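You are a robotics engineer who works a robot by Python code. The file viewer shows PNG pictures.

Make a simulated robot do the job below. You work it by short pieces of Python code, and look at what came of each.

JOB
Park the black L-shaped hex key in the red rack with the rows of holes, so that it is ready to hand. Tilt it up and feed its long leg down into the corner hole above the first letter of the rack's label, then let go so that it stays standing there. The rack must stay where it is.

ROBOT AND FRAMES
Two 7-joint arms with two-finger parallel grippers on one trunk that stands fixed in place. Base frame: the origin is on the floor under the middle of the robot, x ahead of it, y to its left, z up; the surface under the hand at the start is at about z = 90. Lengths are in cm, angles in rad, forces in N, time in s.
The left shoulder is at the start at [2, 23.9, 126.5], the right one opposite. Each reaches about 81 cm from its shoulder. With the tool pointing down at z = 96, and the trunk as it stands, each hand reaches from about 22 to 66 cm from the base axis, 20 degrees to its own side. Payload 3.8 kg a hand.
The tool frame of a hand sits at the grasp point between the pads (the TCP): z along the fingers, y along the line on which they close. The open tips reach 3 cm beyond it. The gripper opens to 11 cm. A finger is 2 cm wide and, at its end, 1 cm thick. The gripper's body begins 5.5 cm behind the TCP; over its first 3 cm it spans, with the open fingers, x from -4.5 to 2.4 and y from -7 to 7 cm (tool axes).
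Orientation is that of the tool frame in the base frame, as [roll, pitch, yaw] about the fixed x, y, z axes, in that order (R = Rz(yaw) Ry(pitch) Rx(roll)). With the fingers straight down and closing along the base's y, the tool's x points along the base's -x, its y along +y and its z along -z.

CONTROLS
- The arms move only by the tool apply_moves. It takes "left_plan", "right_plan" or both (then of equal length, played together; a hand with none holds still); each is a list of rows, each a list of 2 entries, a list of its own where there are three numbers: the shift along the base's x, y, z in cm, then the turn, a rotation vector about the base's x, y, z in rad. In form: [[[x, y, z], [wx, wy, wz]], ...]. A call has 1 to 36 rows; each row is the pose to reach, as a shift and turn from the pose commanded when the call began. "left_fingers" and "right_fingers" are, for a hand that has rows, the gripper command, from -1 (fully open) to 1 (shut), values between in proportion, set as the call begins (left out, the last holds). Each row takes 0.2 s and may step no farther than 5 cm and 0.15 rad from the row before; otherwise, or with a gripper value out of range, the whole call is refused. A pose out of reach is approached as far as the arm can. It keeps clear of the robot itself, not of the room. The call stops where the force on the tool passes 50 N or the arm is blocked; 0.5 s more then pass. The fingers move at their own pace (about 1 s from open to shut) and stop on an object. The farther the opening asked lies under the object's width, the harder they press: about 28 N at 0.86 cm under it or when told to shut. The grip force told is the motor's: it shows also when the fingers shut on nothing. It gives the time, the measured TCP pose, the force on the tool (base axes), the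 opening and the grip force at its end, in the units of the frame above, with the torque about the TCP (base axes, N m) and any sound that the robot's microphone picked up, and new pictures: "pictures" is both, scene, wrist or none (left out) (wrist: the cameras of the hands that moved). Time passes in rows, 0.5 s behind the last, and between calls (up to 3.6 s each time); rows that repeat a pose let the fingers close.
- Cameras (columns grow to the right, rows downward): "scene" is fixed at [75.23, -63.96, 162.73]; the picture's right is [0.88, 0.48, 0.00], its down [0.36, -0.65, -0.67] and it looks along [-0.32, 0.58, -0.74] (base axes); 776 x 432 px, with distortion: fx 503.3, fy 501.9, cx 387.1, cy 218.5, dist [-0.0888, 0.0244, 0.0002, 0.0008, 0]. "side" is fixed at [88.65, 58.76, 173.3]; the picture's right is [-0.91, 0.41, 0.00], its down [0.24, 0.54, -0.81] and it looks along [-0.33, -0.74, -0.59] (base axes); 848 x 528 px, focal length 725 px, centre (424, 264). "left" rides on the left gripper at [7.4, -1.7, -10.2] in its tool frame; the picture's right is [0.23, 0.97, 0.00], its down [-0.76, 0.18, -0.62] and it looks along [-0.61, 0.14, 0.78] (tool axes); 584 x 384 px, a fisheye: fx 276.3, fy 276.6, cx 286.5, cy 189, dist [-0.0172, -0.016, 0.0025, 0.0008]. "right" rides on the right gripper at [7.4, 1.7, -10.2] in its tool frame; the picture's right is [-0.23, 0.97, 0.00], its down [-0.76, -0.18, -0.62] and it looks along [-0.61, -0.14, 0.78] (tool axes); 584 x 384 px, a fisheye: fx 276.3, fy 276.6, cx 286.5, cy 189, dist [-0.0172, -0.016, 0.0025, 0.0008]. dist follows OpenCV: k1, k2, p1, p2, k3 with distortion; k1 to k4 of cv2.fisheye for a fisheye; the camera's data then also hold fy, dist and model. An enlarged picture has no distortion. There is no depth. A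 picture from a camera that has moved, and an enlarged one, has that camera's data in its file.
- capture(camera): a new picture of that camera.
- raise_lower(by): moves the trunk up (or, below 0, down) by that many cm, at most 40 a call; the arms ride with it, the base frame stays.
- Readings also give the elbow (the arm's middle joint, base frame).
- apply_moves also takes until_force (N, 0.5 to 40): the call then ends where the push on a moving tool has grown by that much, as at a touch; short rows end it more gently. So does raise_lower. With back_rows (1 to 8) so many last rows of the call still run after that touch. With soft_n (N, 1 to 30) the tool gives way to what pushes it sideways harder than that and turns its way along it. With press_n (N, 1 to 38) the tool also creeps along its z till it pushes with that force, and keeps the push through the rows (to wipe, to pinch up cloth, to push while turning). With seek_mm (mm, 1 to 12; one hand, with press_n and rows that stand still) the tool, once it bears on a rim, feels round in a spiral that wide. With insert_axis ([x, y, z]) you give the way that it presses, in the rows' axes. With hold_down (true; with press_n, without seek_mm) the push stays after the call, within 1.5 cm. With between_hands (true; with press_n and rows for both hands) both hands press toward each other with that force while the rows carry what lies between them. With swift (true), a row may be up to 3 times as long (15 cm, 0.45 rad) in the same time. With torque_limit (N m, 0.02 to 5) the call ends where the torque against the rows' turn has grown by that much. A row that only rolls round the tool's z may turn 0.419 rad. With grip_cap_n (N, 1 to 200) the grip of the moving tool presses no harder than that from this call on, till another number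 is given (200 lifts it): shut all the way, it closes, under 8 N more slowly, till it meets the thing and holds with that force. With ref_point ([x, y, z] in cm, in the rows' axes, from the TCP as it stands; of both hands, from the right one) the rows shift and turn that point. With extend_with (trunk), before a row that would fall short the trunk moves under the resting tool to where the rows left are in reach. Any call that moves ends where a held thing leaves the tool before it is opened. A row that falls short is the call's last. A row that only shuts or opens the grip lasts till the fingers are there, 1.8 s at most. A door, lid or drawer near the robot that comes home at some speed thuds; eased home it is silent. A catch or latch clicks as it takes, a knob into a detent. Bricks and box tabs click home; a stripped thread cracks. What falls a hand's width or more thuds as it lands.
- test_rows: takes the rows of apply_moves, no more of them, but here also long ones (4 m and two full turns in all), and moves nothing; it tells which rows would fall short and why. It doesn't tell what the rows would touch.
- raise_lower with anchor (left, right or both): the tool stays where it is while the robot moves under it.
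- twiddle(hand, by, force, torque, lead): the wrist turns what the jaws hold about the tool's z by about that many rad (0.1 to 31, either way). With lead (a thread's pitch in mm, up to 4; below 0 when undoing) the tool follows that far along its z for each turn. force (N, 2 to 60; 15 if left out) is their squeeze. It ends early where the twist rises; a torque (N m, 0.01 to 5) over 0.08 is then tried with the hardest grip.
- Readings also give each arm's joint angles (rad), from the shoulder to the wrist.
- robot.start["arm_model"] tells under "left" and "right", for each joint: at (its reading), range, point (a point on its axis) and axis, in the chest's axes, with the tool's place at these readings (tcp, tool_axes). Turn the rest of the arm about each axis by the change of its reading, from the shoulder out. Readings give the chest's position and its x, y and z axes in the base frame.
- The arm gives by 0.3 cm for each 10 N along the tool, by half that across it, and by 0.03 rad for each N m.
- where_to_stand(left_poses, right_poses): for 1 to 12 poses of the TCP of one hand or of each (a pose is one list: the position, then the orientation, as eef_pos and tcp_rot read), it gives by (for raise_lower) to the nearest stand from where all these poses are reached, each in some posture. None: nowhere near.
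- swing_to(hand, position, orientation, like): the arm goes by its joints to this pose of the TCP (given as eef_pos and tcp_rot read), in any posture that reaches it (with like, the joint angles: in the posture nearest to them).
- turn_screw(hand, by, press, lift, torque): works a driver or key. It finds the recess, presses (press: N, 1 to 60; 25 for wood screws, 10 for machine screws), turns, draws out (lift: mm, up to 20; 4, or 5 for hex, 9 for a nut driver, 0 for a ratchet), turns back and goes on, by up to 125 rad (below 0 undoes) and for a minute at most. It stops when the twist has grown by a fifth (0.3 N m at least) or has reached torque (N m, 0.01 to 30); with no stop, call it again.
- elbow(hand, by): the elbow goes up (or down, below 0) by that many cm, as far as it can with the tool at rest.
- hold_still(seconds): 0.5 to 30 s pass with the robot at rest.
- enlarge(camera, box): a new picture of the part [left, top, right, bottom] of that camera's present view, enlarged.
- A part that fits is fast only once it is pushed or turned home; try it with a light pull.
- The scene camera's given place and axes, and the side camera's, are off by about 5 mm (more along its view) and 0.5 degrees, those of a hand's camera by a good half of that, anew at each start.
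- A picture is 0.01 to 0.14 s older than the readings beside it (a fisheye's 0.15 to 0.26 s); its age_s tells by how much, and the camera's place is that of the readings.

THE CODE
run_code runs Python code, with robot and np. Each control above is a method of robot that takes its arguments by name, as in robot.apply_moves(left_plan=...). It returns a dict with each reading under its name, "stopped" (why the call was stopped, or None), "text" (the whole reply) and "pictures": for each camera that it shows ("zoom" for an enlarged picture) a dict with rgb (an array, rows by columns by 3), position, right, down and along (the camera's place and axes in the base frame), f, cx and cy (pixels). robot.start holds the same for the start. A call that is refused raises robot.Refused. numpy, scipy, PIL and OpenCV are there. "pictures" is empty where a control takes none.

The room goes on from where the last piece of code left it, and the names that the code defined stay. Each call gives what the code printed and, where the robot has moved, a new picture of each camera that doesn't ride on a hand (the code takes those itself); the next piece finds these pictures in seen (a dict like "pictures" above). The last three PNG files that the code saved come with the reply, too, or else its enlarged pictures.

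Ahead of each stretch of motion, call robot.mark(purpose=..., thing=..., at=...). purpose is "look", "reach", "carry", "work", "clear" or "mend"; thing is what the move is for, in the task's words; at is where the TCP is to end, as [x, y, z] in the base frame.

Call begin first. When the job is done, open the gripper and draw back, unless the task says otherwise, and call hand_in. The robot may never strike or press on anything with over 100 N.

Request:
begin()

```text
The code runs in /workdir/runs/start0.
t: 0.0
left_eef_pos: [42.07, -1.48, 121.0]
left_tcp_rot: [-3.141, 0.0, -3.141]
left_contact_force: [0.3, 0.3, -0.2]
left_moment: [0.03, 0.0, -0.01]
left_opening: 10.99
left_grip_force: 0.0
left_joint angles: [1.559, 0.106, -1.129, 1.508, 1.529, -2.011, 1.389]
left_elbow: [34.35, 24.79, 127.38]
right_eef_pos: [42.33, -39.5, 122.46]
right_tcp_rot: [3.141, 0.002, 3.141]
right_contact_force: [-0.8, 0.9, -0.7]
right_moment: [-0.01, 0.0, -0.03]
right_opening: 11.0
right_grip_force: 0.2
right_joint angles: [-0.464, 2.251, 0.461, 1.679, 2.161, -1.419, 0.374]
right_elbow: [13.92, -48.05, 144.16]
trunk travel left (down, up): [-36.2, 20.8]
chest position: [0.04, -0.02, 126.42]
chest axes: [[1.0, 0.0, 0.0], [0.0, 1.0, 0.0], [0.0, 0.0, 1.0]]
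at 0 s; pictures: scene, side
```

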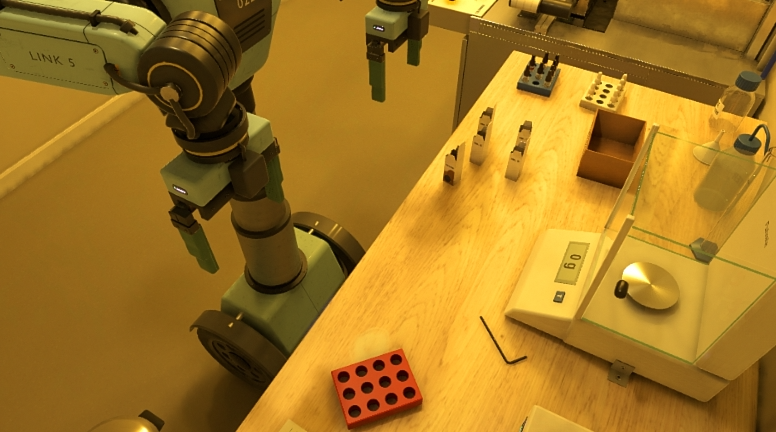

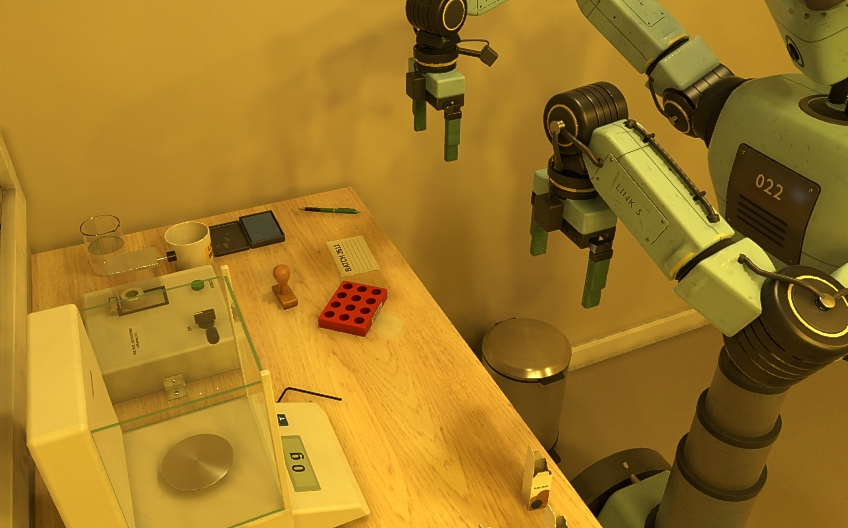

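```python
import numpy as np, cv2
from PIL import Image
print(robot.start.keys())
print(robot.start['arm_model'])
P={}
def save(p,name):
    Image.fromarray(np.asarray(p['rgb']).astype(np.uint8)).save(name)
def meta(p): return {k:v for k,v in p.items() if k!='rgb'}
r=robot.enlarge(camera='side',box=[300,265,410,350]); P['side_rack']=r['pictures']['zoom']; save(P['side_rack'],'a.png'); print(meta(P['side_rack']),P['side_rack']['rgb'].shape)
r=robot.enlarge(camera='scene',box=[315,335,445,432]); P['scene_rack']=r['pictures']['zoom']; save(P['scene_rack'],'b.png'); print(meta(P['scene_rack']))
r=robot.enlarge(camera='scene',box=[455,300,555,380]); P['scene_key']=r['pictures']['zoom']; save(P['scene_key'],'c.png')
```

```text
dict_keys(['stopped', 'text', 't', 'left_eef_pos', 'left_tcp_rot', 'left_contact_force', 'left_moment', 'left_opening', 'left_grip_force', 'left_joint angles', 'left_elbow', 'right_eef_pos', 'right_tcp_rot', 'right_contact_force', 'right_moment', 'right_opening', 'right_grip_force', 'right_joint angles', 'right_elbow', 'trunk travel left (down, up)', 'chest position', 'chest axes', 'pictures', 'arm_model'])
{'left': {'at': [1.55928, 0.10699, -1.12853, 1.50779, 1.52891, -2.0101, 1.38893], 'range': [[-1.15192, 2.96706], [-0.40143, 2.56563], [-2.56563, 2.56563], [0.03491, 2.51327], [-2.86234, 2.86234], [-2.00713, 2.00713], [-3.00197, 3.00197]], 'point': [[2.0, 16.98, 0.0], [2.0, 23.88, 0.0], [11.62, 24.91, -0.11], [34.35, 24.67, 0.89], [38.83, 16.67, 4.83], [42.15, -1.34, 13.44], [42.14, -1.34, 7.94]], 'axis': [[0.0, -1.0, 0.0], [0.0115, 0.0, 0.9999], [-0.9942, -0.1068, 0.0114], [0.0353, -0.4255, -0.9043], [-0.1639, 0.8901, -0.4252], [-0.9835, -0.1809, 0.0004], [0.0004, 0.0, 1.0]], 'slides': [False, False, False, False, False, False, False], 'tcp': [42.14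, -1.34, -5.56], 'tool_axes': [[-1.0, 0.0, 0.0004], [0.0, 1.0, 0.0], [-0.0004, 0.0, -1.0]]}, 'right': {'at': [-0.46391, 2.25147, 0.46077, 1.67848, 2.16072, -1.41843, 0.3742], 'range': [[-1.15192, 2.96706], [-0.40143, 2.56563], [-2.56563, 2.56563], [0.03491, 2.51327], [-2.86234, 2.86234], [-2.00713, 2.00713], [-3.00197, 3.00197]], 'point': [[2.0, -16.98, 0.0], [2.0, -23.88, 0.0], [4.72, -31.4, 5.44], [13.9, -48.11, 17.87], [23.8, -46.86, 18.06], [42.41, -39.54, 14.99], [42.41, -39.54, 9.49]], 'axis': [[0.0, -1.0, 0.0], [-0.8943, 0.0, 0.4474], [0.2816, -0.7772, 0.5628], [-0.0862, 0.5637, 0.8215], [0.9199, 0.3616, -0.1517], [0.3659, -0.9307, -0.0002], [0.0, 0.0002, -1.0]], 'slides': [False, False, False, False, False, False, False], 'tcp': [42.41, -39.54, -4.01], 'tool_axes': [[-1.0, -0.0003, 0.0], [-0.0003, 1.0, 0.0002], [0.0, 0.0002, -1.0]]}}
{'position': array([ 88.65,  58.76, 173.3 ]), 'right': array([-0.9108,  0.4129,  0.    ]), 'down': array([ 0.2433,  0.5367, -0.8079]), 'along': array([-0.3336, -0.7358, -0.5893]), 'f': 4505.6, 'cx': 852.6, 'cy': -6.2, 'age_s': 0.02} (528, 848, 3)
{'position': array([ 75.23, -63.96, 162.73]), 'right': array([0.8762, 0.482 , 0.    ]), 'down': array([ 0.3588, -0.6522, -0.6677]), 'along': array([-0.3218,  0.585 , -0.7444]), 'f': 2184.9, 'cx': 419.9, 'cy': -509.8, 'age_s': 0.019}
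at 0 s; pictures: a.png, b.png, c.png
```

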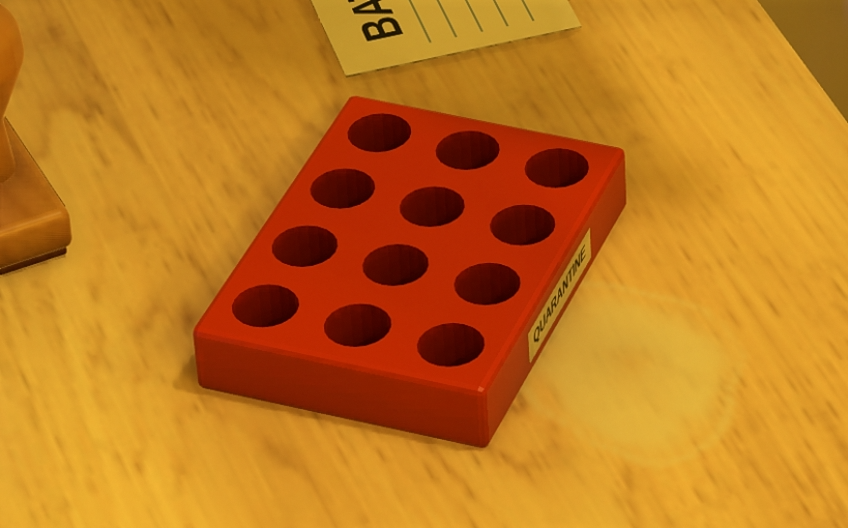

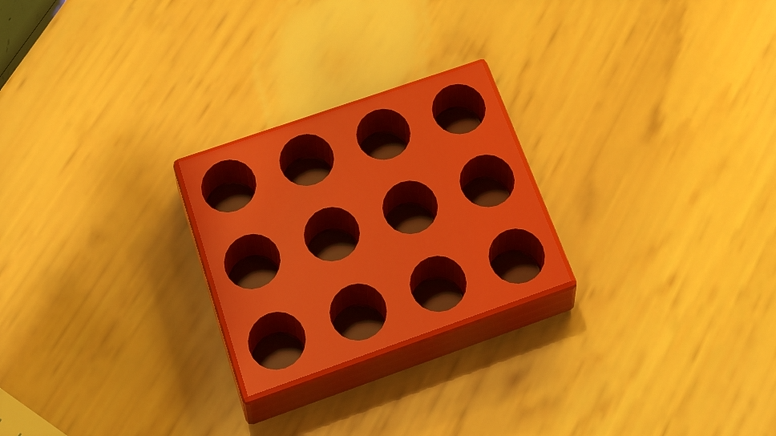

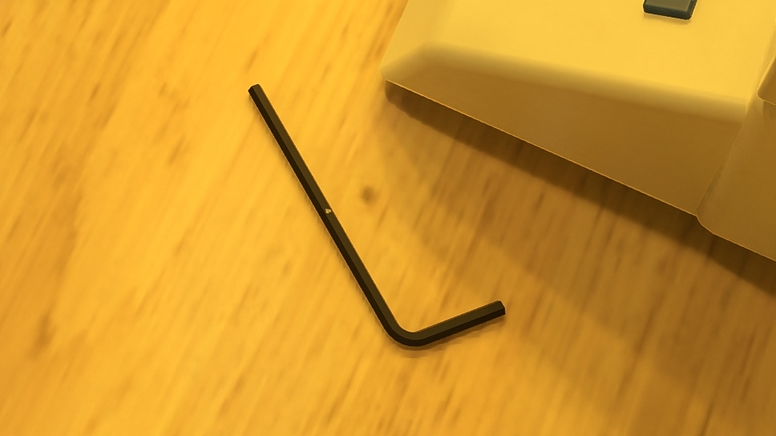

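```python
r=robot.capture(camera='right'); P['r0']=r['pictures']['right']; save(P['r0'],'a.png'); print(meta(P['r0']))
r=robot.capture(camera='left'); P['l0']=r['pictures']['left']; save(P['l0'],'b.png'); print(meta(P['l0']))
r=robot.enlarge(camera='side',box=[265,360,355,425]); P['side_key']=r['pictures']['zoom']; save(P['side_key'],'c.png')
```

```text
{'position': array([ 35.04, -37.69, 132.78]), 'right': array([ 2.267e-01,  9.739e-01, -8.000e-04]), 'down': array([ 0.7615, -0.1767,  0.6236]), 'along': array([ 0.6072, -0.1421, -0.7818]), 'f': 276.3, 'cx': 286.5, 'cy': 189.0, 'fy': 276.6, 'dist': array([-0.0172, -0.016 ,  0.0025,  0.0008]), 'model': 'fisheye', 'age_s': 0.249}
{'position': array([ 34.72,  -3.13, 131.17]), 'right': array([-2.273e-01,  9.738e-01,  2.000e-04]), 'down': array([0.7614, 0.1776, 0.6234]), 'along': array([ 0.6071,  0.1418, -0.7819]), 'f': 276.3, 'cx': 286.5, 'cy': 189.0, 'fy': 276.6, 'dist': array([-0.0172, -0.016 ,  0.0025,  0.0008]), 'model': 'fisheye', 'age_s': 0.168}
at 0 s; pictures: a.png, b.png, c.png
```

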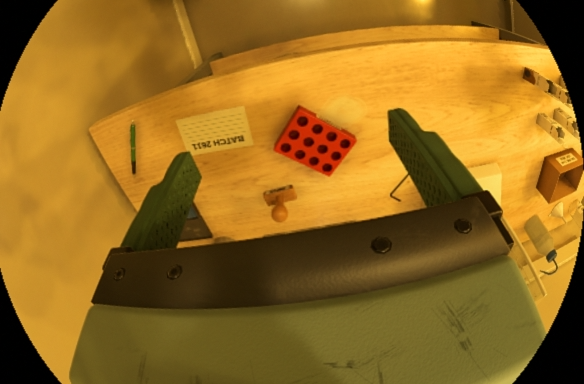

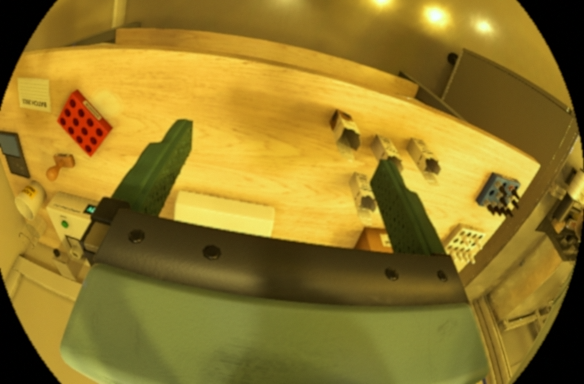

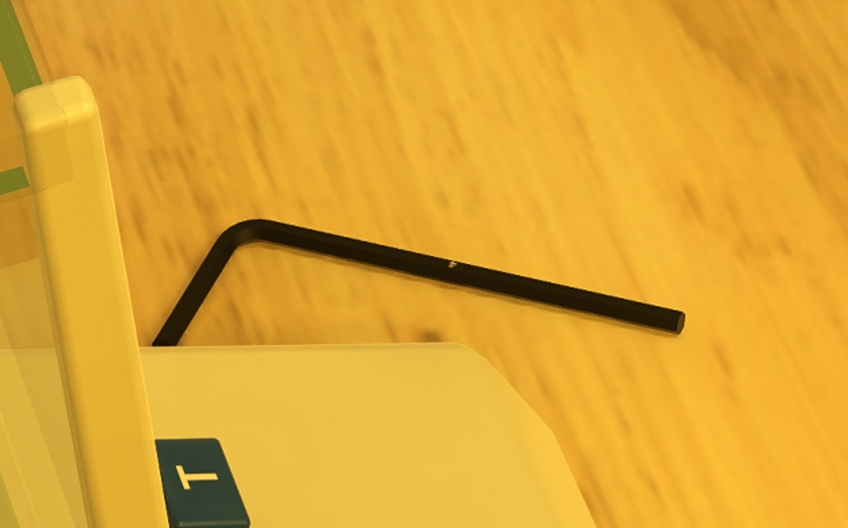

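```python
from scipy.spatial.transform import Rotation as Rot
np.set_printoptions(precision=3,suppress=True)
S0=robot.start['pictures']
print(meta(S0['scene']),meta(S0['side']))
def ray(p,uv):
    u,v=uv
    fx=p['f']; fy=p.get('fy',fx)
    if 'dist' in p and p['dist'] is not None:
        K=np.array([[fx,0,p['cx']],[0,fy,p['cy']],[0,0,1.]])
        pt=np.array([[[u,v]]],float)
        if p.get('model')=='fisheye': x,y=cv2.fisheye.undistortPoints(pt,K,np.array(p['dist'],float))[0,0]
        else: x,y=cv2.undistortPoints(pt,K,np.array(p['dist'],float))[0,0]
    else: x=(u-p['cx'])/fx; y=(v-p['cy'])/fy
    d=x*np.array(p['right'])+y*np.array(p['down'])+np.array(p['along'])
    return np.array(p['position'],float),d/np.linalg.norm(d)
def onz(p,uv,z):
    o,d=ray(p,uv); return o+d*(z-o[2])/d[2]
def tri(*obs):
    A=np.zeros((3,3));b=np.zeros(3);rs=[ray(*o) for o in obs]
    for o,d in rs:
        M=np.eye(3)-np.outer(d,d);A+=M;b+=M@o
    X=np.linalg.solve(A,b)
    return X,[round(float(np.linalg.norm(np.cross(X-o,d))),3) for o,d in rs]
def proj(p,X):
    X=np.atleast_2d(X)-p['position']
    c=np.stack([X@p['right'],X@p['down'],X@p['along']],1)
    fx=p['f']; fy=p.get('fy',fx)
    K=np.array([[fx,0,p['cx']],[0,fy,p['cy']],[0,0,1.]])
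    if 'dist' in p and p['dist'] is not None:
        if p.get('model')=='fisheye': return cv2.fisheye.projectPoints(c[None].astype(float),np.zeros(3),np.zeros(3),K,np.array(p['dist'],float))[0].reshape(-1,2)
        return cv2.projectPoints(c.astype(float),np.zeros(3),np.zeros(3),K,np.array(p['dist'],float))[0].reshape(-1,2)
    return np.stack([c[:,0]/c[:,2]*fx+p['cx'],c[:,1]/c[:,2]*fy+p['cy']],1)
side_h=[[(451,344),(487,283),(522,224),(556,167)],[(357,325),(395,264),(432,206),(467,149)],[(265,305),(304,245),(342,188),(379,132)]]
scene_h=[[(458,108),(383,134),(306,159),(228,185)],[(487,180),(410,207),(332,234),(252,261)],[(516,255),(438,283),(358,311),(277,340)]]
H=np.zeros((3,4,3))
for i in range(3):
    for j in range(4):
        X,e=tri((P['side_rack'],side_h[i][j]),(P['scene_rack'],scene_h[i][j]));H[i,j]=X;print(i,j,X,e)
print('key tip',tri((P['side_key'],(682,322)),(P['scene_key'],(253,88))))
print('key mark',tri((P['side_key'],(453,264)),(P['scene_key'],(328,210))))
print('key bend',tri((P['side_key'],(245,231)),(P['scene_key'],(404,339))))
print('rack bottom corner',tri((P['side_rack'],(200,387)),(P['scene_rack'],(573,309))))
print('rack top corner',tri((P['side_rack'],(195,331)),(P['scene_rack'],(576,283))))
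```

```text
{'position': array([ 75.23, -63.96, 162.73]), 'right': array([0.876, 0.482, 0.   ]), 'down': array([ 0.359, -0.652, -0.668]), 'along': array([-0.322,  0.585, -0.744]), 'f': 503.3, 'cx': 387.1, 'cy': 218.5, 'fy': 501.9, 'dist': array([-0.089,  0.024,  0.   ,  0.001,  0.   ]), 'model': 'radial', 'age_s': 0.019} {'position': array([ 88.65,  58.76, 173.3 ]), 'right': array([-0.911,  0.413,  0.   ]), 'down': array([ 0.243,  0.537, -0.808]), 'along': array([-0.334, -0.736, -0.589]), 'f': 725.3, 'cx': 424.0, 'cy': 264.0, 'age_s': 0.02}
0 0 [ 59.503 -32.774  91.617] [0.098, 0.098]
0 1 [ 57.665 -34.862  91.593] [0.112, 0.112]
0 2 [ 55.804 -36.93   91.591] [0.104, 0.104]
0 3 [ 53.948 -39.005  91.575] [0.107, 0.107]
1 0 [ 61.613 -34.62   91.623] [0.096, 0.096]
1 1 [ 59.757 -36.713  91.613] [0.113, 0.113]
1 2 [ 57.9   -38.781  91.584] [0.128, 0.128]
1 3 [ 56.042 -40.862  91.589] [0.124, 0.124]
2 0 [ 63.681 -36.482  91.649] [0.09, 0.09]
2 1 [ 61.84  -38.558  91.644] [0.107, 0.107]
2 2 [ 59.982 -40.622  91.61 ] [0.108, 0.108]
2 3 [ 58.128 -42.699  91.592] [0.127, 0.127]
key tip (array([ 67.829, -18.304,  89.667]), [0.057, 0.057])
key mark (array([ 71.424, -21.328,  89.929]), [0.056, 0.056])
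key bend (array([ 74.83 , -24.067,  89.702]), [0.082, 0.082])
rack bottom corner (array([ 65.839, -36.367,  89.467]), [0.113, 0.113])
rack top corner (array([ 65.811, -36.329,  91.553]), [0.113, 0.113])
at 0 s; pictures: none, as the robot has not moved
```

```python
zt=89.5
for uv in [(240,428),(330,300),(430,168),(513,54)]: print('edge scene',onz(S0['scene'],uv,zt))
for uv in [(352,187),(480,360),(598,525)]: print('edge side',onz(S0['side'],uv,zt))
print('short end',onz(P['scene_key'],(503,307),89.7))
print('tip',onz(P['scene_key'],(253,88),89.7))
print('balance base',onz(P['scene_key'],(388,100),zt),onz(P['scene_key'],(697,215),zt))
print('balance corner top',tri((P['scene_key'],(425,48)),(P['side_key'],(465,346))))
print('balance corner low',tri((P['scene_key'],(381,68)),(P['side_key'],(555,430))))
r=robot.enlarge(camera='scene',box=[380,345,415,372]); P['scene_hole']=r['pictures']['zoom']; save(P['scene_hole'],'a.png')
r=robot.enlarge(camera='scene',box=[150,130,310,285]); P['scene_hand']=r['pictures']['zoom']; save(P['scene_hand'],'b.png')
r=robot.enlarge(camera='side',box=[385,20,515,170]); P['side_hand']=r['pictures']['zoom']; save(P['side_hand'],'c.png')
```

```text
edge scene [ 44.587 -52.42   89.5  ]
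edge scene [ 44.064 -27.584  89.5  ]
edge scene [44.605 10.864 89.5  ]
edge scene [44.545 65.618 89.5  ]
edge side [ 43.879 -79.999  89.5  ]
edge side [ 43.909 -17.415  89.5  ]
edge side [44.413 16.517 89.5  ]
short end [ 77.137 -21.701  89.7  ]
tip [ 67.89  -18.335  89.7  ]
balance base [ 71.751 -16.567  89.5  ] [ 81.362 -15.829  89.5  ]
balance corner top (array([ 72.332, -16.471,  92.832]), [0.054, 0.054])
balance corner low (array([ 71.098, -16.098,  90.324]), [0.108, 0.108])
at 0 s; pictures: a.png, b.png, c.png
```

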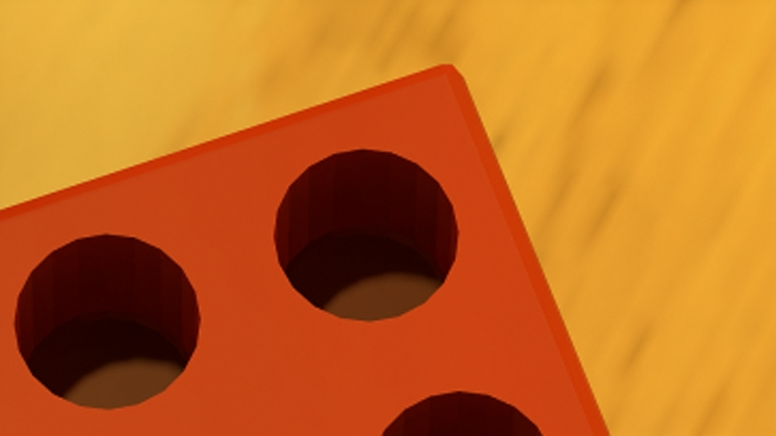

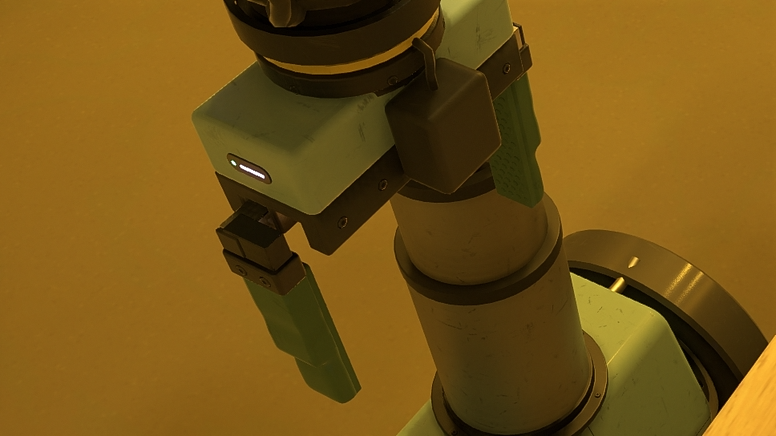

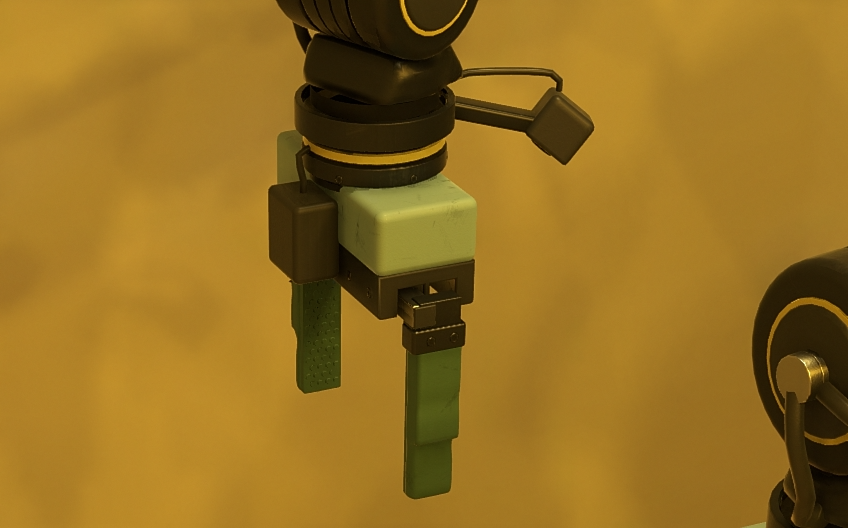

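```python
p=P['scene_hole']
a=onz(p,(274,235),91.62);b=onz(p,(459,235),91.62);c=onz(p,(366,149),91.62);d=onz(p,(366,321),91.62)
print('dia',np.linalg.norm(a-b),np.linalg.norm(c-d),(a+b)/2,(c+d)/2)
for dz in [1.6,1.8,2.0,2.2]: print(dz,proj(p,c-[0,0,dz]))
tip=np.array([67.83,-18.30,89.7]); mk=onz(P['scene_key'],(389,322),89.7)
u0=tip-mk;u0[2]=0;u0/=np.linalg.norm(u0); print('u',u0,np.degrees(np.arctan2(u0[1],u0[0])))
se=onz(P['scene_key'],(503,307),89.7); v0=np.array([u0[1],-u0[0],0]); print('long',(tip-se)@u0,'short',(se-tip)@v0)
Z=np.array([0,0,1.])
def Rkey(u,n,al):
    # al>0: wrist over the tip side; tool +x (camera) toward tip side
    z=-(np.sin(al)*u+np.cos(al)*n); x=np.cos(al)*u-np.sin(al)*n
    return np.stack([x,np.cross(z,x),z],1)
def rpy(R): return Rot.from_matrix(R).as_euler('xyz')
def Rof(e): return Rot.from_euler('xyz',e).as_matrix()
for s in [3,5,7]:
  for al in [-30,0,15,25,30,35,40,45]:
    R=Rkey(u0,Z,np.radians(al)); G=tip-s*u0
    T=G-3*R[:,2]-np.sign(al)*R[:,0]
    r=robot.where_to_stand(right_poses=[list(T)+list(rpy(R))])
    print(s,al,T,r['text'][:150].replace('\n',' '))
```

```text
dia 1.8792380924158023 1.8717211731028662 [ 59.648 -32.812  91.62 ] [ 59.64  -32.807  91.62 ]
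1.6 [[364.087 220.888]]
1.8 [[363.837 229.685]]
2.0 [[363.587 238.448]]
2.2 [[363.339 247.178]]
u [-0.765  0.644  0.   ] 139.91624031214684
long 9.31107706232103 short 3.3906294655127014
3 -30 [ 70.61  -20.64   92.798] by: None
3 0 [ 70.125 -20.232  92.7  ] by: None
3 15 [ 70.27  -20.354  92.857] by: None
3 25 [ 69.849 -19.999  92.842] by: None
3 30 [ 69.64  -19.823  92.798] by: None
3 35 [ 69.436 -19.651  92.731] by: None
3 40 [ 69.236 -19.483  92.641] by: None
3 45 [ 69.043 -19.321  92.528] by: -20.0
5 -30 [ 72.141 -21.928  92.798] by: None
5 0 [ 71.656 -21.52   92.7  ] by: None
5 15 [ 71.8   -21.642  92.857] by: None
5 25 [ 71.379 -21.287  92.842] by: None
5 30 [ 71.17  -21.111  92.798] by: None
5 35 [ 70.966 -20.939  92.731] by: None
5 40 [ 70.766 -20.771  92.641] by: None
5 45 [ 70.573 -20.609  92.528] by: None
7 -30 [ 73.671 -23.216  92.798] by: None
7 0 [ 73.186 -22.807  92.7  ] by: None
7 15 [ 73.331 -22.929  92.857] by: None
7 25 [ 72.909 -22.575  92.842] by: None
7 30 [ 72.701 -22.399  92.798] by: None
7 35 [ 72.496 -22.227  92.731] by: None
7 40 [ 72.296 -22.059  92.641] by: None
7 45 [ 72.104 -21.897  92.528] by: None
at 0 s; pictures: scene, side
```

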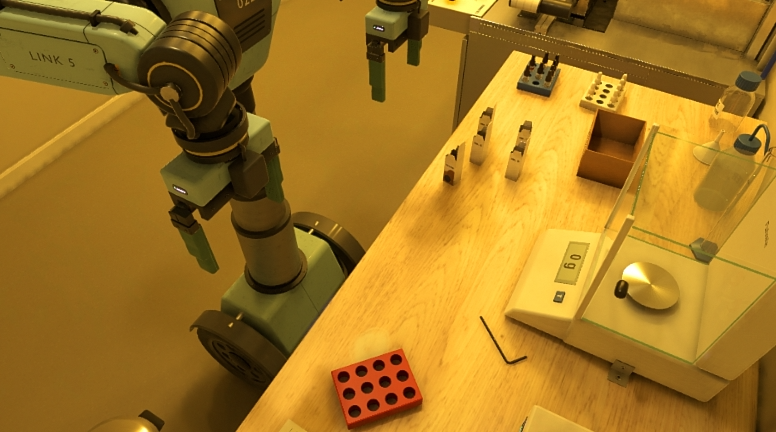

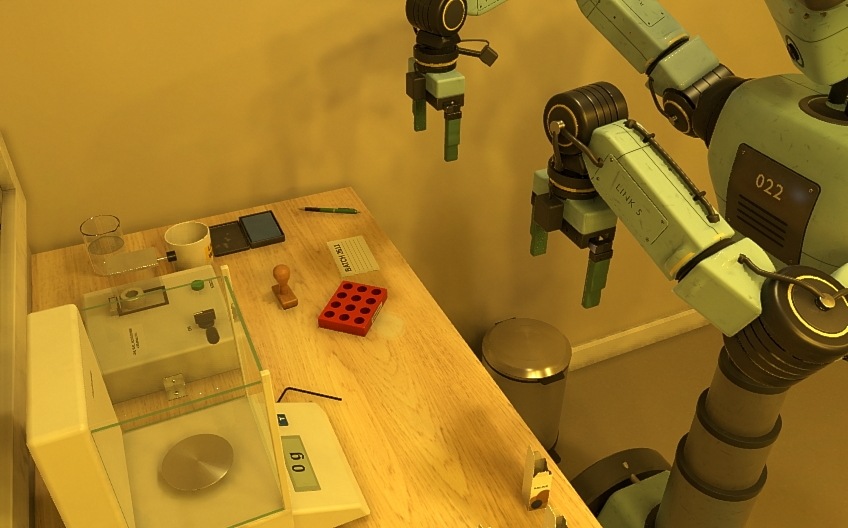

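```python
st=robot.start
p0=np.array(st['right_eef_pos']);R0=Rof(st['right_tcp_rot'])
def row(p,R,p0,R0): return [list(map(float,np.array(p)-p0)),list(map(float,Rot.from_matrix(R@R0.T).as_rotvec()))]
for s,al in [(2,30),(2,35),(2,40),(3,35),(3,40),(3,45),(3,50),(5,45),(5,50)]:
    R=Rkey(u0,Z,np.radians(al)); G=tip-s*u0
    T=G-3*R[:,2]-np.sign(al)*R[:,0]
    r=robot.test_rows(right_plan=[row(T+[0,0,8],R,p0,R0),row(T,R,p0,R0)])
    W=T-19*R[:,2]
    print(s,al,T,'wrist',W,np.hypot(W[0]-2,W[1]+23.9)); print(r['text'])
print(r.keys())
```

```text
2 30 [ 68.875 -19.18   92.798] wrist [ 61.607 -13.062 109.253] 60.583877875934085
right hand would fall short: row 1, 2 (row 1: joint 1, 2 at its end (1 is at the shoulder); short by 16.6 cm and 0.367 rad; the last pose is in reach with the trunk moved by -5.0 cm; with extend_with the robot looks for a place from which the rows are in reach)
2 35 [ 68.67  -19.007  92.731] wrist [ 60.332 -11.99  108.295] 59.53578544512646
right hand would fall short: row 1, 2 (row 1: joint 1, 2 at its end (1 is at the shoulder); short by 16.2 cm and 0.367 rad; another posture of the arm reaches the last pose; with extend_with the robot looks for a place from which the rows are in reach)
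2 40 [ 68.471 -18.839  92.641] wrist [ 59.127 -10.975 107.196] 58.57054455740304
right hand would fall short: row 1, 2 (row 1: joint 1, 2 at its end (1 is at the shoulder); short by 16.0 cm and 0.384 rad; another posture of the arm reaches the last pose; with extend_with the robot looks for a place from which the rows are in reach)
3 35 [ 69.436 -19.651  92.731] wrist [ 61.097 -12.634 108.295] 60.16171971297174
right hand would fall short: row 1, 2 (row 1: joint 1, 2 at its end (1 is at the shoulder); short by 16.4 cm and 0.384 rad; the last pose is in reach with the trunk moved by -5.0 cm; with extend_with the robot looks for a place from which the rows are in reach)
3 40 [ 69.236 -19.483  92.641] wrist [ 59.892 -11.619 107.196] 59.18006381523827
right hand would fall short: row 1, 2 (row 1: joint 1, 2 at its end (1 is at the shoulder); short by 16.1 cm and 0.401 rad; another posture of the arm reaches the last pose; with extend_with the robot looks for a place from which the rows are in reach)
3 45 [ 69.043 -19.321  92.528] wrist [ 58.764 -10.67  105.963] 58.2854237290452
right hand would fall short: row 1, 2 (row 1: joint 1, 2 at its end (1 is at the shoulder); short by 15.9 cm and 0.419 rad; another posture of the arm reaches the last pose; with extend_with the robot looks for a place from which the rows are in reach)
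3 50 [ 68.859 -19.166  92.394] wrist [ 57.723  -9.794 104.607] 57.4805782456613
right hand would fall short: row 1, 2 (row 1: joint 1, 2 at its end (1 is at the shoulder); short by 15.8 cm and 0.436 rad; another posture of the arm reaches the last pose; with extend_with the robot looks for a place from which the rows are in reach)
5 45 [ 70.573 -20.609  92.528] wrist [ 60.294 -11.958 105.963] 59.50493515990498
right hand would fall short: row 1, 2 (row 1: joint 1, 2 at its end (1 is at the shoulder); short by 16.4 cm and 0.419 rad; the last pose is in reach with the trunk moved by -5.0 cm; with extend_with the robot looks for a place from which the rows are in reach)
5 50 [ 70.389 -20.454  92.394] wrist [ 59.253 -11.082 104.607] 58.670433555835324
right hand would fall short: row 1, 2 (row 1: joint 1, 2 at its end (1 is at the shoulder); short by 16.2 cm and 0.436 rad; the last pose is in reach with the trunk moved by -5.0 cm; with extend_with the robot looks for a place from which the rows are in reach)
dict_keys(['stopped', 'text', 'right hand would fall short', 'pictures'])
at 0 s; pictures: scene, side
```

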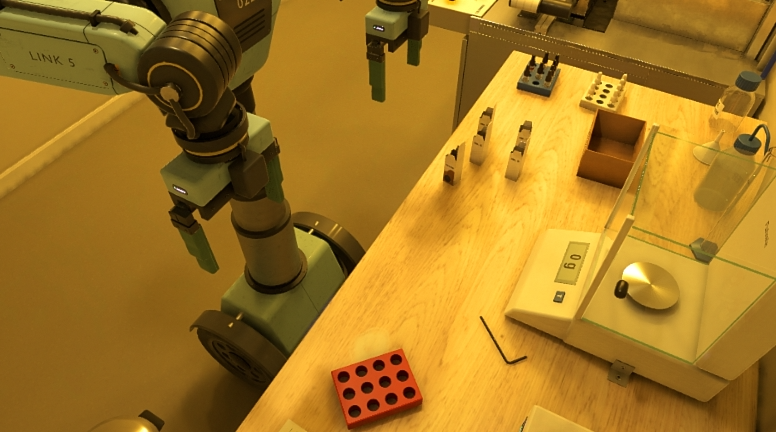

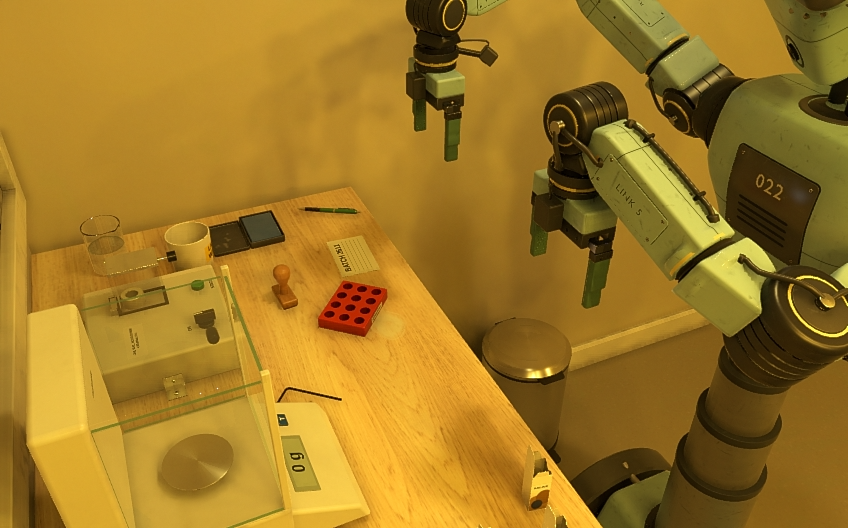

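```python
from scipy.optimize import least_squares
AM=st['arm_model']
def fk(q,side='right',cz=126.5):
    m=AM[side];R=np.eye(3);t=np.zeros(3);pts=[]
    for i in range(7):
        a=np.array(m['axis'][i]);p=np.array(m['point'][i])
        pts.append(R@p+t+[0,0,cz])
        Ri=Rot.from_rotvec(a/np.linalg.norm(a)*(q[i]-m['at'][i])).as_matrix()
        t=t+R@(p-Ri@p);R=R@Ri
    return R@np.array(m['tcp'])+t+[0,0,cz],R@np.array(m['tool_axes']).T,np.array(pts)
lo,hi=np.array(AM['right']['range']).T
def ik(T,R,q0,cz=126.5,w=0.02):
    q0=np.clip(q0,lo+1e-3,hi-1e-3)
    def f(q):
        p,Rq,_=fk(q,'right',cz)
        return np.r_[(p-T),20*Rot.from_matrix(Rq@R.T).as_rotvec(),w*(q-q0)]
    s=least_squares(f,q0,bounds=(lo,hi))
    return s.x,np.linalg.norm(s.fun[:6])
qs=np.array(st['right_joint angles'])
print(fk(qs)[:2])
def grasp(tip,u,n,s,al,down=0.0):
    # the finger's leading corner lies s from the key's tip, 'down' past the key's axis
    R=Rkey(u,n,np.radians(al)); G=tip-s*u-down*n
    return G-3*R[:,2]-np.sign(al)*R[:,0],R
T1,R1=grasp(tip,u0,Z,3,38)
rng=np.random.default_rng(0)
for cz in [126.5,118]:
    sols=[]
    for k in range(30):
        q,e=ik(T1,R1,rng.uniform(lo,hi),cz)
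        if e<0.1: sols.append(q)
    for q in sorted(sols,key=lambda q:q[2]): print(cz,q,fk(q,'right',cz)[2][3])
```

```text
(array([ 42.387, -39.529, 122.477]), array([[-1.   , -0.001, -0.001],
       [-0.001,  1.   ,  0.001],
       [ 0.001,  0.001, -1.   ]]))
118 [ 1.672 -0.023 -2.566  0.678 -1.404  0.934 -1.618] [ 34.278 -21.509 118.781]
118 [ 1.672 -0.023 -2.566  0.677  1.738 -0.934  1.523] [ 34.278 -21.507 118.779]
118 [ 1.591  0.063 -2.21   0.677  1.387 -1.062  1.522] [ 34.353 -23.535 116.878]
118 [ 1.567  0.079 -2.124  0.677  1.307 -1.092  1.515] [ 34.331 -23.908 116.327]
118 [ 1.552  0.088 -2.072  0.678 -1.882  1.11  -1.633] [ 34.31  -24.112 115.98 ]
118 [ 1.528  0.099 -1.99   0.677  1.186 -1.137  1.498] [ 34.267 -24.386 115.42 ]
118 [ 1.518  0.104 -1.957  0.678 -1.985  1.148 -1.649] [ 34.246 -24.487 115.189]
118 [ 1.504  0.109 -1.912  0.677  1.116 -1.162  1.486] [ 34.214 -24.606 114.869]
118 [ 1.4    0.128 -1.586  0.677  0.829 -1.256  1.417] [ 33.876 -25.041 112.461]
118 [ 1.258  0.098 -1.138  0.677  0.436 -1.349  1.287] [ 33.162 -24.342 109.236]
118 [ 1.11  -0.038 -0.527  0.677 -0.12  -1.383  1.068] [ 31.943 -21.175 105.993]
118 [ 1.081 -0.102 -0.319  0.677 -0.314 -1.366  0.992] [ 31.537 -19.664 105.436]
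118 [ 1.075 -0.123 -0.256  0.677  2.77   1.359 -2.172] [ 31.421 -19.184 105.335]
118 [ 1.066 -0.174 -0.104  0.677 -0.513 -1.335  0.918] [ 31.164 -18.006 105.232]
118 [ 1.064 -0.189 -0.059  0.677 -0.554 -1.326  0.903] [ 31.094 -17.657 105.237]
118 [ 1.069 -0.267  0.174  0.677  2.376  1.275 -2.307] [ 30.784 -15.878 105.53 ]
118 [ 1.072 -0.28   0.216  0.677  2.339  1.264 -2.318] [ 30.739 -15.572 105.626]
118 [ 1.13  -0.401  0.634  0.677 -1.167 -1.144  0.738] [ 30.474 -12.891 107.205]
118 [ 1.672 -0.386  2.566  0.677  0.035  0.681 -2.04 ] [ 32.561 -13.216 118.606]
at 0 s; pictures: none, as the robot has not moved
```

```python
def dirv(a): return np.array([np.cos(np.radians(a)),np.sin(np.radians(a)),0])
cz=117.5
T1,R1=grasp(tip,u0,Z,3.5,39)
Tpre=T1-4*R1[:,2]+[0,0,2]
qpre,e=ik(Tpre,R1,np.array([1.55,0.15,-1.75,0.8,1.0,-1.2,1.45]),cz);print(Tpre,qpre,e)
for t in np.linspace(0,1,11):
    p,R,pts=fk(qs+(qpre-qs)*t); print(round(t,1),p,'z',R[:,2],'elbow',pts[3],'wrist',pts[5])
Lf=np.array([[42.07,-7.5,z] for z in np.linspace(118,126.5,6)])+[0,0,cz-126.5]
def segd(a,b,X):
    t=np.clip((X-a)@(b-a)/((b-a)@(b-a)),0,1); return np.linalg.norm(X-(a+t[:,None]*(b-a)),axis=1).min()
def show(name,T,R,q):
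    q,e=ik(T,R,q,cz);pts=fk(q,'right',cz)[2]
    print(name,'T',T,'q',q,'e',round(e,2),'wrist',pts[5],'elb',pts[3],'left',round(min(segd(pts[3],pts[4],Lf),segd(pts[4],pts[5],Lf)),1),'cam',T+R@[7.4,1.7,-10.2]);return q
q=show('g1',T1,R1,qpre)
hole=np.array([59.57,-32.79,91.6])
for ang,G2 in [(130,[50.5,-30,89.7])]:
    u1=dirv(ang);tip1=np.array(G2)+6.3*u1;print('tip1',tip1)
    q=show('set',*grasp(tip1,u1,Z,3.5,39),q)
    q=show('mid',*grasp(tip1,u1,Z,5,0),q)
    q=show('g2',*grasp(tip1,u1,Z,6.3,-38),q)
    n=dirv(145)
    for a in [30,60]:
        ar=np.radians(a);q=show('tilt',*grasp(tip1+(hole-tip1)*a/90+[0,0,5],n*np.cos(ar)-Z*np.sin(ar),Z*np.cos(ar)+n*np.sin(ar),6.3,-38),q)
    q=show('over',*grasp(hole+[0,0,2],-Z,n,6.3,-38),q)
    q=show('in',*grasp(hole-[0,0,1.8],-Z,n,6.3,-38),q)
    v=np.array([n[1],-n[0],0]);b=np.radians(32)
    q=show('lean',*grasp(hole-[0,0,1.7]-0.55*v,-Z*np.cos(b)-v*np.sin(b),n,6.3,-38),q)
```

```text
[ 67.732 -18.218  97.769] [ 1.57   0.195 -1.773  0.906  1.005 -1.34   1.54 ] 9.006192982613374e-06
0.0 [ 42.387 -39.529 122.477] z [-0.001  0.001 -1.   ] elbow [ 13.896 -48.12  144.359] wrist [ 42.403 -39.538 141.477]
0.1 [ 40.394 -50.256 121.155] z [ 0.094  0.031 -0.995] elbow [  8.729 -52.24  140.588] wrist [ 38.601 -50.843 140.061]
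0.2 [ 37.723 -57.472 116.04 ] z [ 0.14   0.082 -0.987] elbow [  5.443 -54.95  134.919] wrist [ 35.073 -59.02  134.791]
0.3 [ 36.429 -60.193 108.344] z [ 0.144  0.152 -0.978] elbow [  4.654 -56.093 128.328] wrist [ 33.703 -63.075 126.926]
0.4 [ 37.545 -58.433 100.148] z [ 0.114  0.223 -0.968] elbow [  6.511 -55.616 121.965] wrist [ 35.372 -62.674 118.54 ]
0.5 [ 40.958 -53.106  93.467] z [ 0.063  0.266 -0.962] elbow [ 10.661 -53.569 116.929] wrist [ 39.759 -58.155 111.745]
0.6 [ 45.864 -45.682  89.587] z [ 0.013  0.249 -0.969] elbow [ 16.337 -50.103 114.054] wrist [ 45.624 -50.402 107.989]
0.7 [ 51.425 -37.698  88.954] z [ 0.001  0.154 -0.988] elbow [ 22.514 -45.444 113.761] wrist [ 51.409 -40.623 107.727]
0.8 [ 57.148 -30.296  91.561] z [ 0.069 -0.012 -0.998] elbow [ 28.116 -39.877 116.004] wrist [ 55.834 -30.074 110.514]
0.9 [ 62.763 -23.908  97.433] z [ 0.238 -0.215 -0.947] elbow [ 32.217 -33.714 120.307] wrist [ 58.245 -19.812 115.427]
1.0 [ 67.732 -18.218 106.769] z [ 0.481 -0.405 -0.777] elbow [ 34.191 -27.266 125.881] wrist [ 58.585 -10.515 121.534]
g1 T [ 69.658 -19.838  92.661] q [ 1.469  0.118 -1.786  0.668  0.992 -1.198  1.459] e 0.0 wrist [ 60.511 -12.136 107.426] elb [ 34.123 -24.8   113.58 ] left 13.6 cam [ 61.441 -10.701  95.931]
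tip1 [ 46.45  -25.174  89.7  ]
set T [ 47.986 -27.004  92.661] q [ 1.528  0.745 -1.839  1.937  0.849 -1.667  2.139] e 0.0 wrist [ 40.302 -17.842 107.426] elb [ 27.576 -43.639 115.619] left 10.6 cam [ 41.466 -16.589  95.931]
mid T [ 49.664 -29.004  92.7  ] q [ 1.436  0.85  -1.551  1.559  1.483 -1.488  1.585] e 0.0 wrist [ 49.666 -29.001 111.7  ] elb [ 25.304 -46.139 114.408] left 22.8 cam [ 46.21  -22.243 102.9  ]
g2 T [ 51.181 -30.811  92.68 ] q [ 1.308  0.629 -1.327  0.769  1.926 -1.835  1.047] e 0.0 wrist [ 58.702 -39.769 107.652] elb [ 28.989 -40.531 110.988] left 34.1 cam [ 52.771 -30.062 105.273]
tilt T [ 54.824 -30.514 101.593] q [ 1.532  0.678 -1.393  1.122  1.6   -1.764  1.066] e 0.0 wrist [ 56.991 -32.027 120.408] elb [ 28.941 -41.824 116.978] left 28.6 cam [ 50.959 -25.732 112.724]
tilt T [ 56.097 -30.882 103.83 ] q [ 1.566  0.794 -1.442  1.548  1.189 -1.61   1.332] e 0.0 wrist [ 50.268 -26.796 121.446] elb [ 26.688 -44.821 117.756] left 21.3 cam [ 48.322 -23.362 110.515]
over T [ 57.129 -31.081 100.959] q [ 1.471  0.824 -1.587  1.803  0.576 -1.544  1.641] e 0.0 wrist [ 44.866 -22.49  112.656] elb [ 25.945 -45.53  115.049] left 15.3 cam [ 47.788 -22.465 101.407]
in T [ 57.129 -31.081  97.159] q [ 1.408  0.812 -1.62   1.776  0.516 -1.499  1.692] e 0.0 wrist [ 44.866 -22.49  108.856] elb [ 25.988 -45.235 113.423] left 15.2 cam [ 47.788 -22.465  97.607]
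lean T [ 59.05  -28.337  96.141] q [ 1.467  0.494 -1.771  1.441  0.582 -1.757  1.334] e 0.0 wrist [ 50.342 -14.669 106.058] elb [ 31.546 -36.596 113.835] left 11.3 cam [ 49.698 -19.738  95.62 ]
at 0 s; pictures: none, as the robot has not moved
```

```python
print('glass post top',tri((S0['scene'],(631,217)),(S0['side'],(224,267))))
print('glass post top 2',tri((S0['scene'],(656,126)),(S0['side'],(265,372))))
print('stamp base',onz(S0['side'],(287,303),89.5),'top',tri((S0['side'],(281,270)),(P['r0'],(279,214))))
print('box corner',onz(S0['scene'],(535,406),97),onz(S0['side'],(213,267),97))
def swinginfo(qa,qb):
    ps=np.array([fk(qa+(qb-qa)*t)[0] for t in np.linspace(0,1,31)])
    return round(min(ps[0,2],ps[-1,2])-ps[:,2].min(),1),round(max(segd(ps[0],ps[-1],p[None]) for p in ps),1),ps[:,2].min().round(1)
from scipy.spatial.transform import Slerp
def slerp(Ra,Rb,t): return Rot.from_rotvec(Rot.from_matrix(Rb@Ra.T).as_rotvec()*t).as_matrix()@Ra
for T,fr in [([55,-30,117],0.5),([58,-26,115],0.7),([60,-22,114],1),([63,-20,112],1),([65,-18,112],1)]:
    for q3 in [-1.9,-2.15,-2.35]:
        R=slerp(R0,R1,fr)
        def f(q):
            p,Rq,_=fk(q); return np.r_[p-T,20*Rot.from_matrix(Rq@R.T).as_rotvec(),5*(q[2]-q3)]
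        s=least_squares(f,[1.9,0.6,q3,1.3,1.5,-1.3,1.4],bounds=(lo,hi))
        print(T,fr,s.x,round(s.cost,3),'dip,dev,minz',swinginfo(qs,s.x),fk(s.x)[2][3])
```

```text
glass post top (array([ 81.439, -16.898, 120.396]), [0.06, 0.06])
glass post top 2 (array([ 81.409,   2.942, 120.239]), [0.065, 0.065])
stamp base [ 68.986 -45.196  89.5  ] top (array([ 68.959, -46.98 ,  95.905]), [0.135, 0.135])
box corner [ 80.302 -32.302  97.   ] [ 79.943 -51.15   97.   ]
[55, -30, 117] 0.5 [ 1.967  0.78  -1.9    1.563  1.518 -1.426  1.101] 0.0 dip,dev,minz (np.float64(10.5), np.float64(18.7), np.float64(106.5)) [ 25.331 -44.561 135.222]
[55, -30, 117] 0.5 [ 2.126  0.723 -2.15   1.563  1.649 -1.286  1.1  ] 0.0 dip,dev,minz (np.float64(11.4), np.float64(18.4), np.float64(105.6)) [ 24.784 -43.351 138.743]
[55, -30, 117] 0.5 [ 2.243  0.65  -2.35   1.563  1.773 -1.163  1.081] 0.0 dip,dev,minz (np.float64(12.3), np.float64(18.0), np.float64(104.7)) [ 24.371 -41.713 141.654]
[58, -26, 115] 0.7 [ 1.896  0.64  -1.9    1.52   1.355 -1.397  1.372] 0.0 dip,dev,minz (np.float64(11.8), np.float64(20.3), np.float64(103.2)) [ 28.391 -40.886 134.4  ]
[58, -26, 115] 0.7 [ 2.052  0.578 -2.15   1.52   1.5   -1.245  1.395] 0.0 dip,dev,minz (np.float64(12.7), np.float64(20.0), np.float64(102.3)) [ 27.891 -39.404 138.194]
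[58, -26, 115] 0.7 [ 2.166  0.499 -2.35   1.52   1.632 -1.111  1.395] 0.0 dip,dev,minz (np.float64(13.5), np.float64(20.0), np.float64(101.5)) [ 27.449 -37.449 141.208]
[60, -22, 114] 1 [ 1.832  0.481 -1.9    1.479  1.141 -1.473  1.734] 0.0 dip,dev,minz (np.float64(14.4), np.float64(22.9), np.float64(99.6)) [ 31.111 -36.303 133.304]
[60, -22, 114] 1 [ 1.987  0.413 -2.15   1.479  1.303 -1.316  1.792] 0.0 dip,dev,minz (np.float64(15.1), np.float64(22.7), np.float64(98.9)) [ 30.575 -34.531 137.368]
[60, -22, 114] 1 [ 2.1    0.327 -2.35   1.479  1.443 -1.173  1.822] 0.0 dip,dev,minz (np.float64(15.9), np.float64(22.6), np.float64(98.1)) [ 29.985 -32.251 140.46 ]
[63, -20, 112] 1 [ 1.769  0.367 -1.9    1.29   1.134 -1.421  1.689] 0.0 dip,dev,minz (np.float64(15.8), np.float64(25.6), np.float64(96.2)) [ 32.676 -32.841 131.674]
[63, -20, 112] 1 [ 1.906  0.304 -2.15   1.29   1.318 -1.274  1.743] 0.0 dip,dev,minz (np.float64(16.7), np.float64(25.4), np.float64(95.3)) [ 32.281 -31.158 135.341]
[63, -20, 112] 1 [ 2.005  0.227 -2.35   1.29   1.476 -1.143  1.767] 0.0 dip,dev,minz (np.float64(17.5), np.float64(25.3), np.float64(94.5)) [ 31.8   -29.063 138.041]
[65, -18, 112] 1 [ 1.748  0.267 -1.9    1.131  1.158 -1.396  1.636] 0.0 dip,dev,minz (np.float64(17.8), np.float64(27.4), np.float64(94.2)) [ 33.505 -29.679 131.182]
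[65, -18, 112] 1 [ 1.871  0.209 -2.15   1.131  1.362 -1.26   1.681] 0.0 dip,dev,minz (np.float64(18.7), np.float64(27.3), np.float64(93.3)) [ 33.099 -28.134 134.428]
[65, -18, 112] 1 [ 1.958  0.139 -2.35   1.131  1.535 -1.141  1.697] 0.0 dip,dev,minz (np.float64(19.6), np.float64(27.3), np.float64(92.4)) [ 32.615 -26.259 136.755]
at 0 s; pictures: none, as the robot has not moved
```

```python
res=[]
for T in [[50,-34,110],[52,-33,110],[53,-32,109],[54,-30,109],[55,-33,110],[56,-32,108],[56,-30,108]]:
  for fr in [0.3,0.6]:
    for q3 in [-1.3,-1.5,-1.7]:
        R=slerp(R0,R1,fr)
        def f(q):
            p,Rq,_=fk(q); return np.r_[p-T,20*Rot.from_matrix(Rq@R.T).as_rotvec(),5*(q[2]-q3)]
        s=least_squares(f,[1.6,0.9,q3,1.3,1.5,-1.3,1.2],bounds=(lo,hi))
        print(T,fr,s.x,[float(x) for x in swinginfo(qs,s.x)])
```

```text
[50, -34, 110] 0.3 [ 1.419  0.984 -1.3    1.706  1.315 -1.637  0.887] [3.8, 19.4, 106.2]
[50, -34, 110] 0.3 [ 1.565  0.998 -1.5    1.706  1.386 -1.552  0.907] [4.1, 19.4, 105.9]
[50, -34, 110] 0.3 [ 1.713  0.995 -1.7    1.706  1.454 -1.466  0.92 ] [4.5, 19.5, 105.5]
[50, -34, 110] 0.6 [ 1.382  1.012 -1.3    1.856  1.099 -1.617  1.199] [4.1, 19.8, 105.9]
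[50, -34, 110] 0.6 [ 1.537  1.026 -1.5    1.856  1.159 -1.537  1.237] [4.4, 19.9, 105.6]
[50, -34, 110] 0.6 [ 1.693  1.023 -1.7    1.856  1.215 -1.456  1.269] [4.9, 20.0, 105.1]
[52, -33, 110] 0.3 [ 1.426  0.914 -1.3    1.62   1.299 -1.639  0.868] [4.5, 20.0, 105.5]
[52, -33, 110] 0.3 [ 1.566  0.929 -1.5    1.62   1.381 -1.549  0.889] [4.9, 19.9, 105.1]
[52, -33, 110] 0.3 [ 1.707  0.926 -1.7    1.62   1.461 -1.459  0.903] [5.3, 19.9, 104.7]
[52, -33, 110] 0.6 [ 1.389  0.944 -1.3    1.774  1.085 -1.617  1.181] [4.8, 20.4, 105.2]
[52, -33, 110] 0.6 [ 1.538  0.959 -1.5    1.774  1.156 -1.532  1.222] [5.2, 20.4, 104.8]
[52, -33, 110] 0.6 [ 1.688  0.956 -1.7    1.774  1.222 -1.446  1.257] [5.6, 20.4, 104.4]
[53, -32, 109] 0.3 [ 1.408  0.871 -1.3    1.58   1.277 -1.626  0.87 ] [4.7, 20.5, 104.3]
[53, -32, 109] 0.3 [ 1.545  0.886 -1.5    1.58   1.365 -1.534  0.894] [5.0, 20.5, 104.0]
[53, -32, 109] 0.3 [ 1.683  0.884 -1.7    1.58   1.45  -1.441  0.909] [5.5, 20.4, 103.5]
[53, -32, 109] 0.6 [ 1.37   0.9   -1.3    1.734  1.06  -1.608  1.185] [5.0, 21.0, 104.0]
[53, -32, 109] 0.6 [ 1.516  0.915 -1.5    1.734  1.136 -1.52   1.23 ] [5.3, 20.9, 103.7]
[53, -32, 109] 0.6 [ 1.663  0.913 -1.7    1.734  1.208 -1.431  1.268] [5.7, 20.9, 103.3]
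[54, -30, 109] 0.3 [ 1.412  0.809 -1.3    1.541  1.264 -1.635  0.89 ] [5.3, 20.8, 103.7]
[54, -30, 109] 0.3 [ 1.545  0.824 -1.5    1.541  1.36  -1.539  0.916] [5.6, 20.7, 103.4]
[54, -30, 109] 0.3 [ 1.68   0.822 -1.7    1.541  1.454 -1.442  0.932] [6.0, 20.5, 103.0]
[54, -30, 109] 0.6 [ 1.374  0.835 -1.3    1.694  1.047 -1.624  1.203] [5.7, 21.3, 103.3]
[54, -30, 109] 0.6 [ 1.517  0.851 -1.5    1.694  1.132 -1.532  1.251] [6.0, 21.2, 103.0]
[54, -30, 109] 0.6 [ 1.661  0.848 -1.7    1.694  1.212 -1.437  1.291] [6.4, 21.0, 102.6]
[55, -33, 110] 0.3 [ 1.438  0.833 -1.3    1.468  1.28  -1.627  0.796] [5.6, 21.2, 104.4]
[55, -33, 110] 0.3 [ 1.567  0.848 -1.5    1.468  1.378 -1.536  0.819] [6.0, 21.1, 104.0]
[55, -33, 110] 0.3 [ 1.697  0.846 -1.7    1.468  1.474 -1.444  0.832] [6.6, 21.0, 103.4]
[55, -33, 110] 0.6 [ 1.4    0.871 -1.3    1.634  1.071 -1.594  1.116] [5.8, 21.4, 104.2]
[55, -33, 110] 0.6 [ 1.54   0.887 -1.5    1.634  1.155 -1.507  1.159] [6.2, 21.4, 103.8]
[55, -33, 110] 0.6 [ 1.681  0.884 -1.7    1.634  1.235 -1.418  1.195] [6.7, 21.3, 103.3]
[56, -32, 108] 0.3 [ 1.402  0.79  -1.3    1.423  1.249 -1.596  0.796] [5.5, 22.1, 102.5]
[56, -32, 108] 0.3 [ 1.528  0.805 -1.5    1.423  1.353 -1.504  0.822] [5.9, 22.0, 102.1]
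[56, -32, 108] 0.3 [ 1.654  0.803 -1.7    1.423  1.454 -1.411  0.838] [6.4, 21.8, 101.6]
[56, -32, 108] 0.6 [ 1.362  0.827 -1.3    1.59   1.034 -1.567  1.122] [5.6, 22.4, 102.4]
[56, -32, 108] 0.6 [ 1.499  0.843 -1.5    1.59   1.123 -1.478  1.169] [6.0, 22.3, 102.0]
[56, -32, 108] 0.6 [ 1.636  0.84  -1.7    1.59   1.208 -1.388  1.209] [6.5, 22.2, 101.5]
[56, -30, 108] 0.3 [ 1.402  0.756 -1.3    1.435  1.241 -1.609  0.839] [5.8, 22.0, 102.2]
[56, -30, 108] 0.3 [ 1.527  0.771 -1.5    1.435  1.347 -1.513  0.866] [6.1, 21.8, 101.9]
[56, -30, 108] 0.3 [ 1.654  0.769 -1.7    1.435  1.451 -1.417  0.883] [6.6, 21.6, 101.4]
[56, -30, 108] 0.6 [ 1.362  0.787 -1.3    1.596  1.024 -1.59   1.16 ] [6.0, 22.4, 102.0]
[56, -30, 108] 0.6 [ 1.498  0.804 -1.5    1.596  1.117 -1.498  1.21 ] [6.3, 22.2, 101.7]
[56, -30, 108] 0.6 [ 1.636  0.801 -1.7    1.596  1.205 -1.404  1.252] [6.8, 22.1, 101.2]
at 0 s; pictures: none, as the robot has not moved
```

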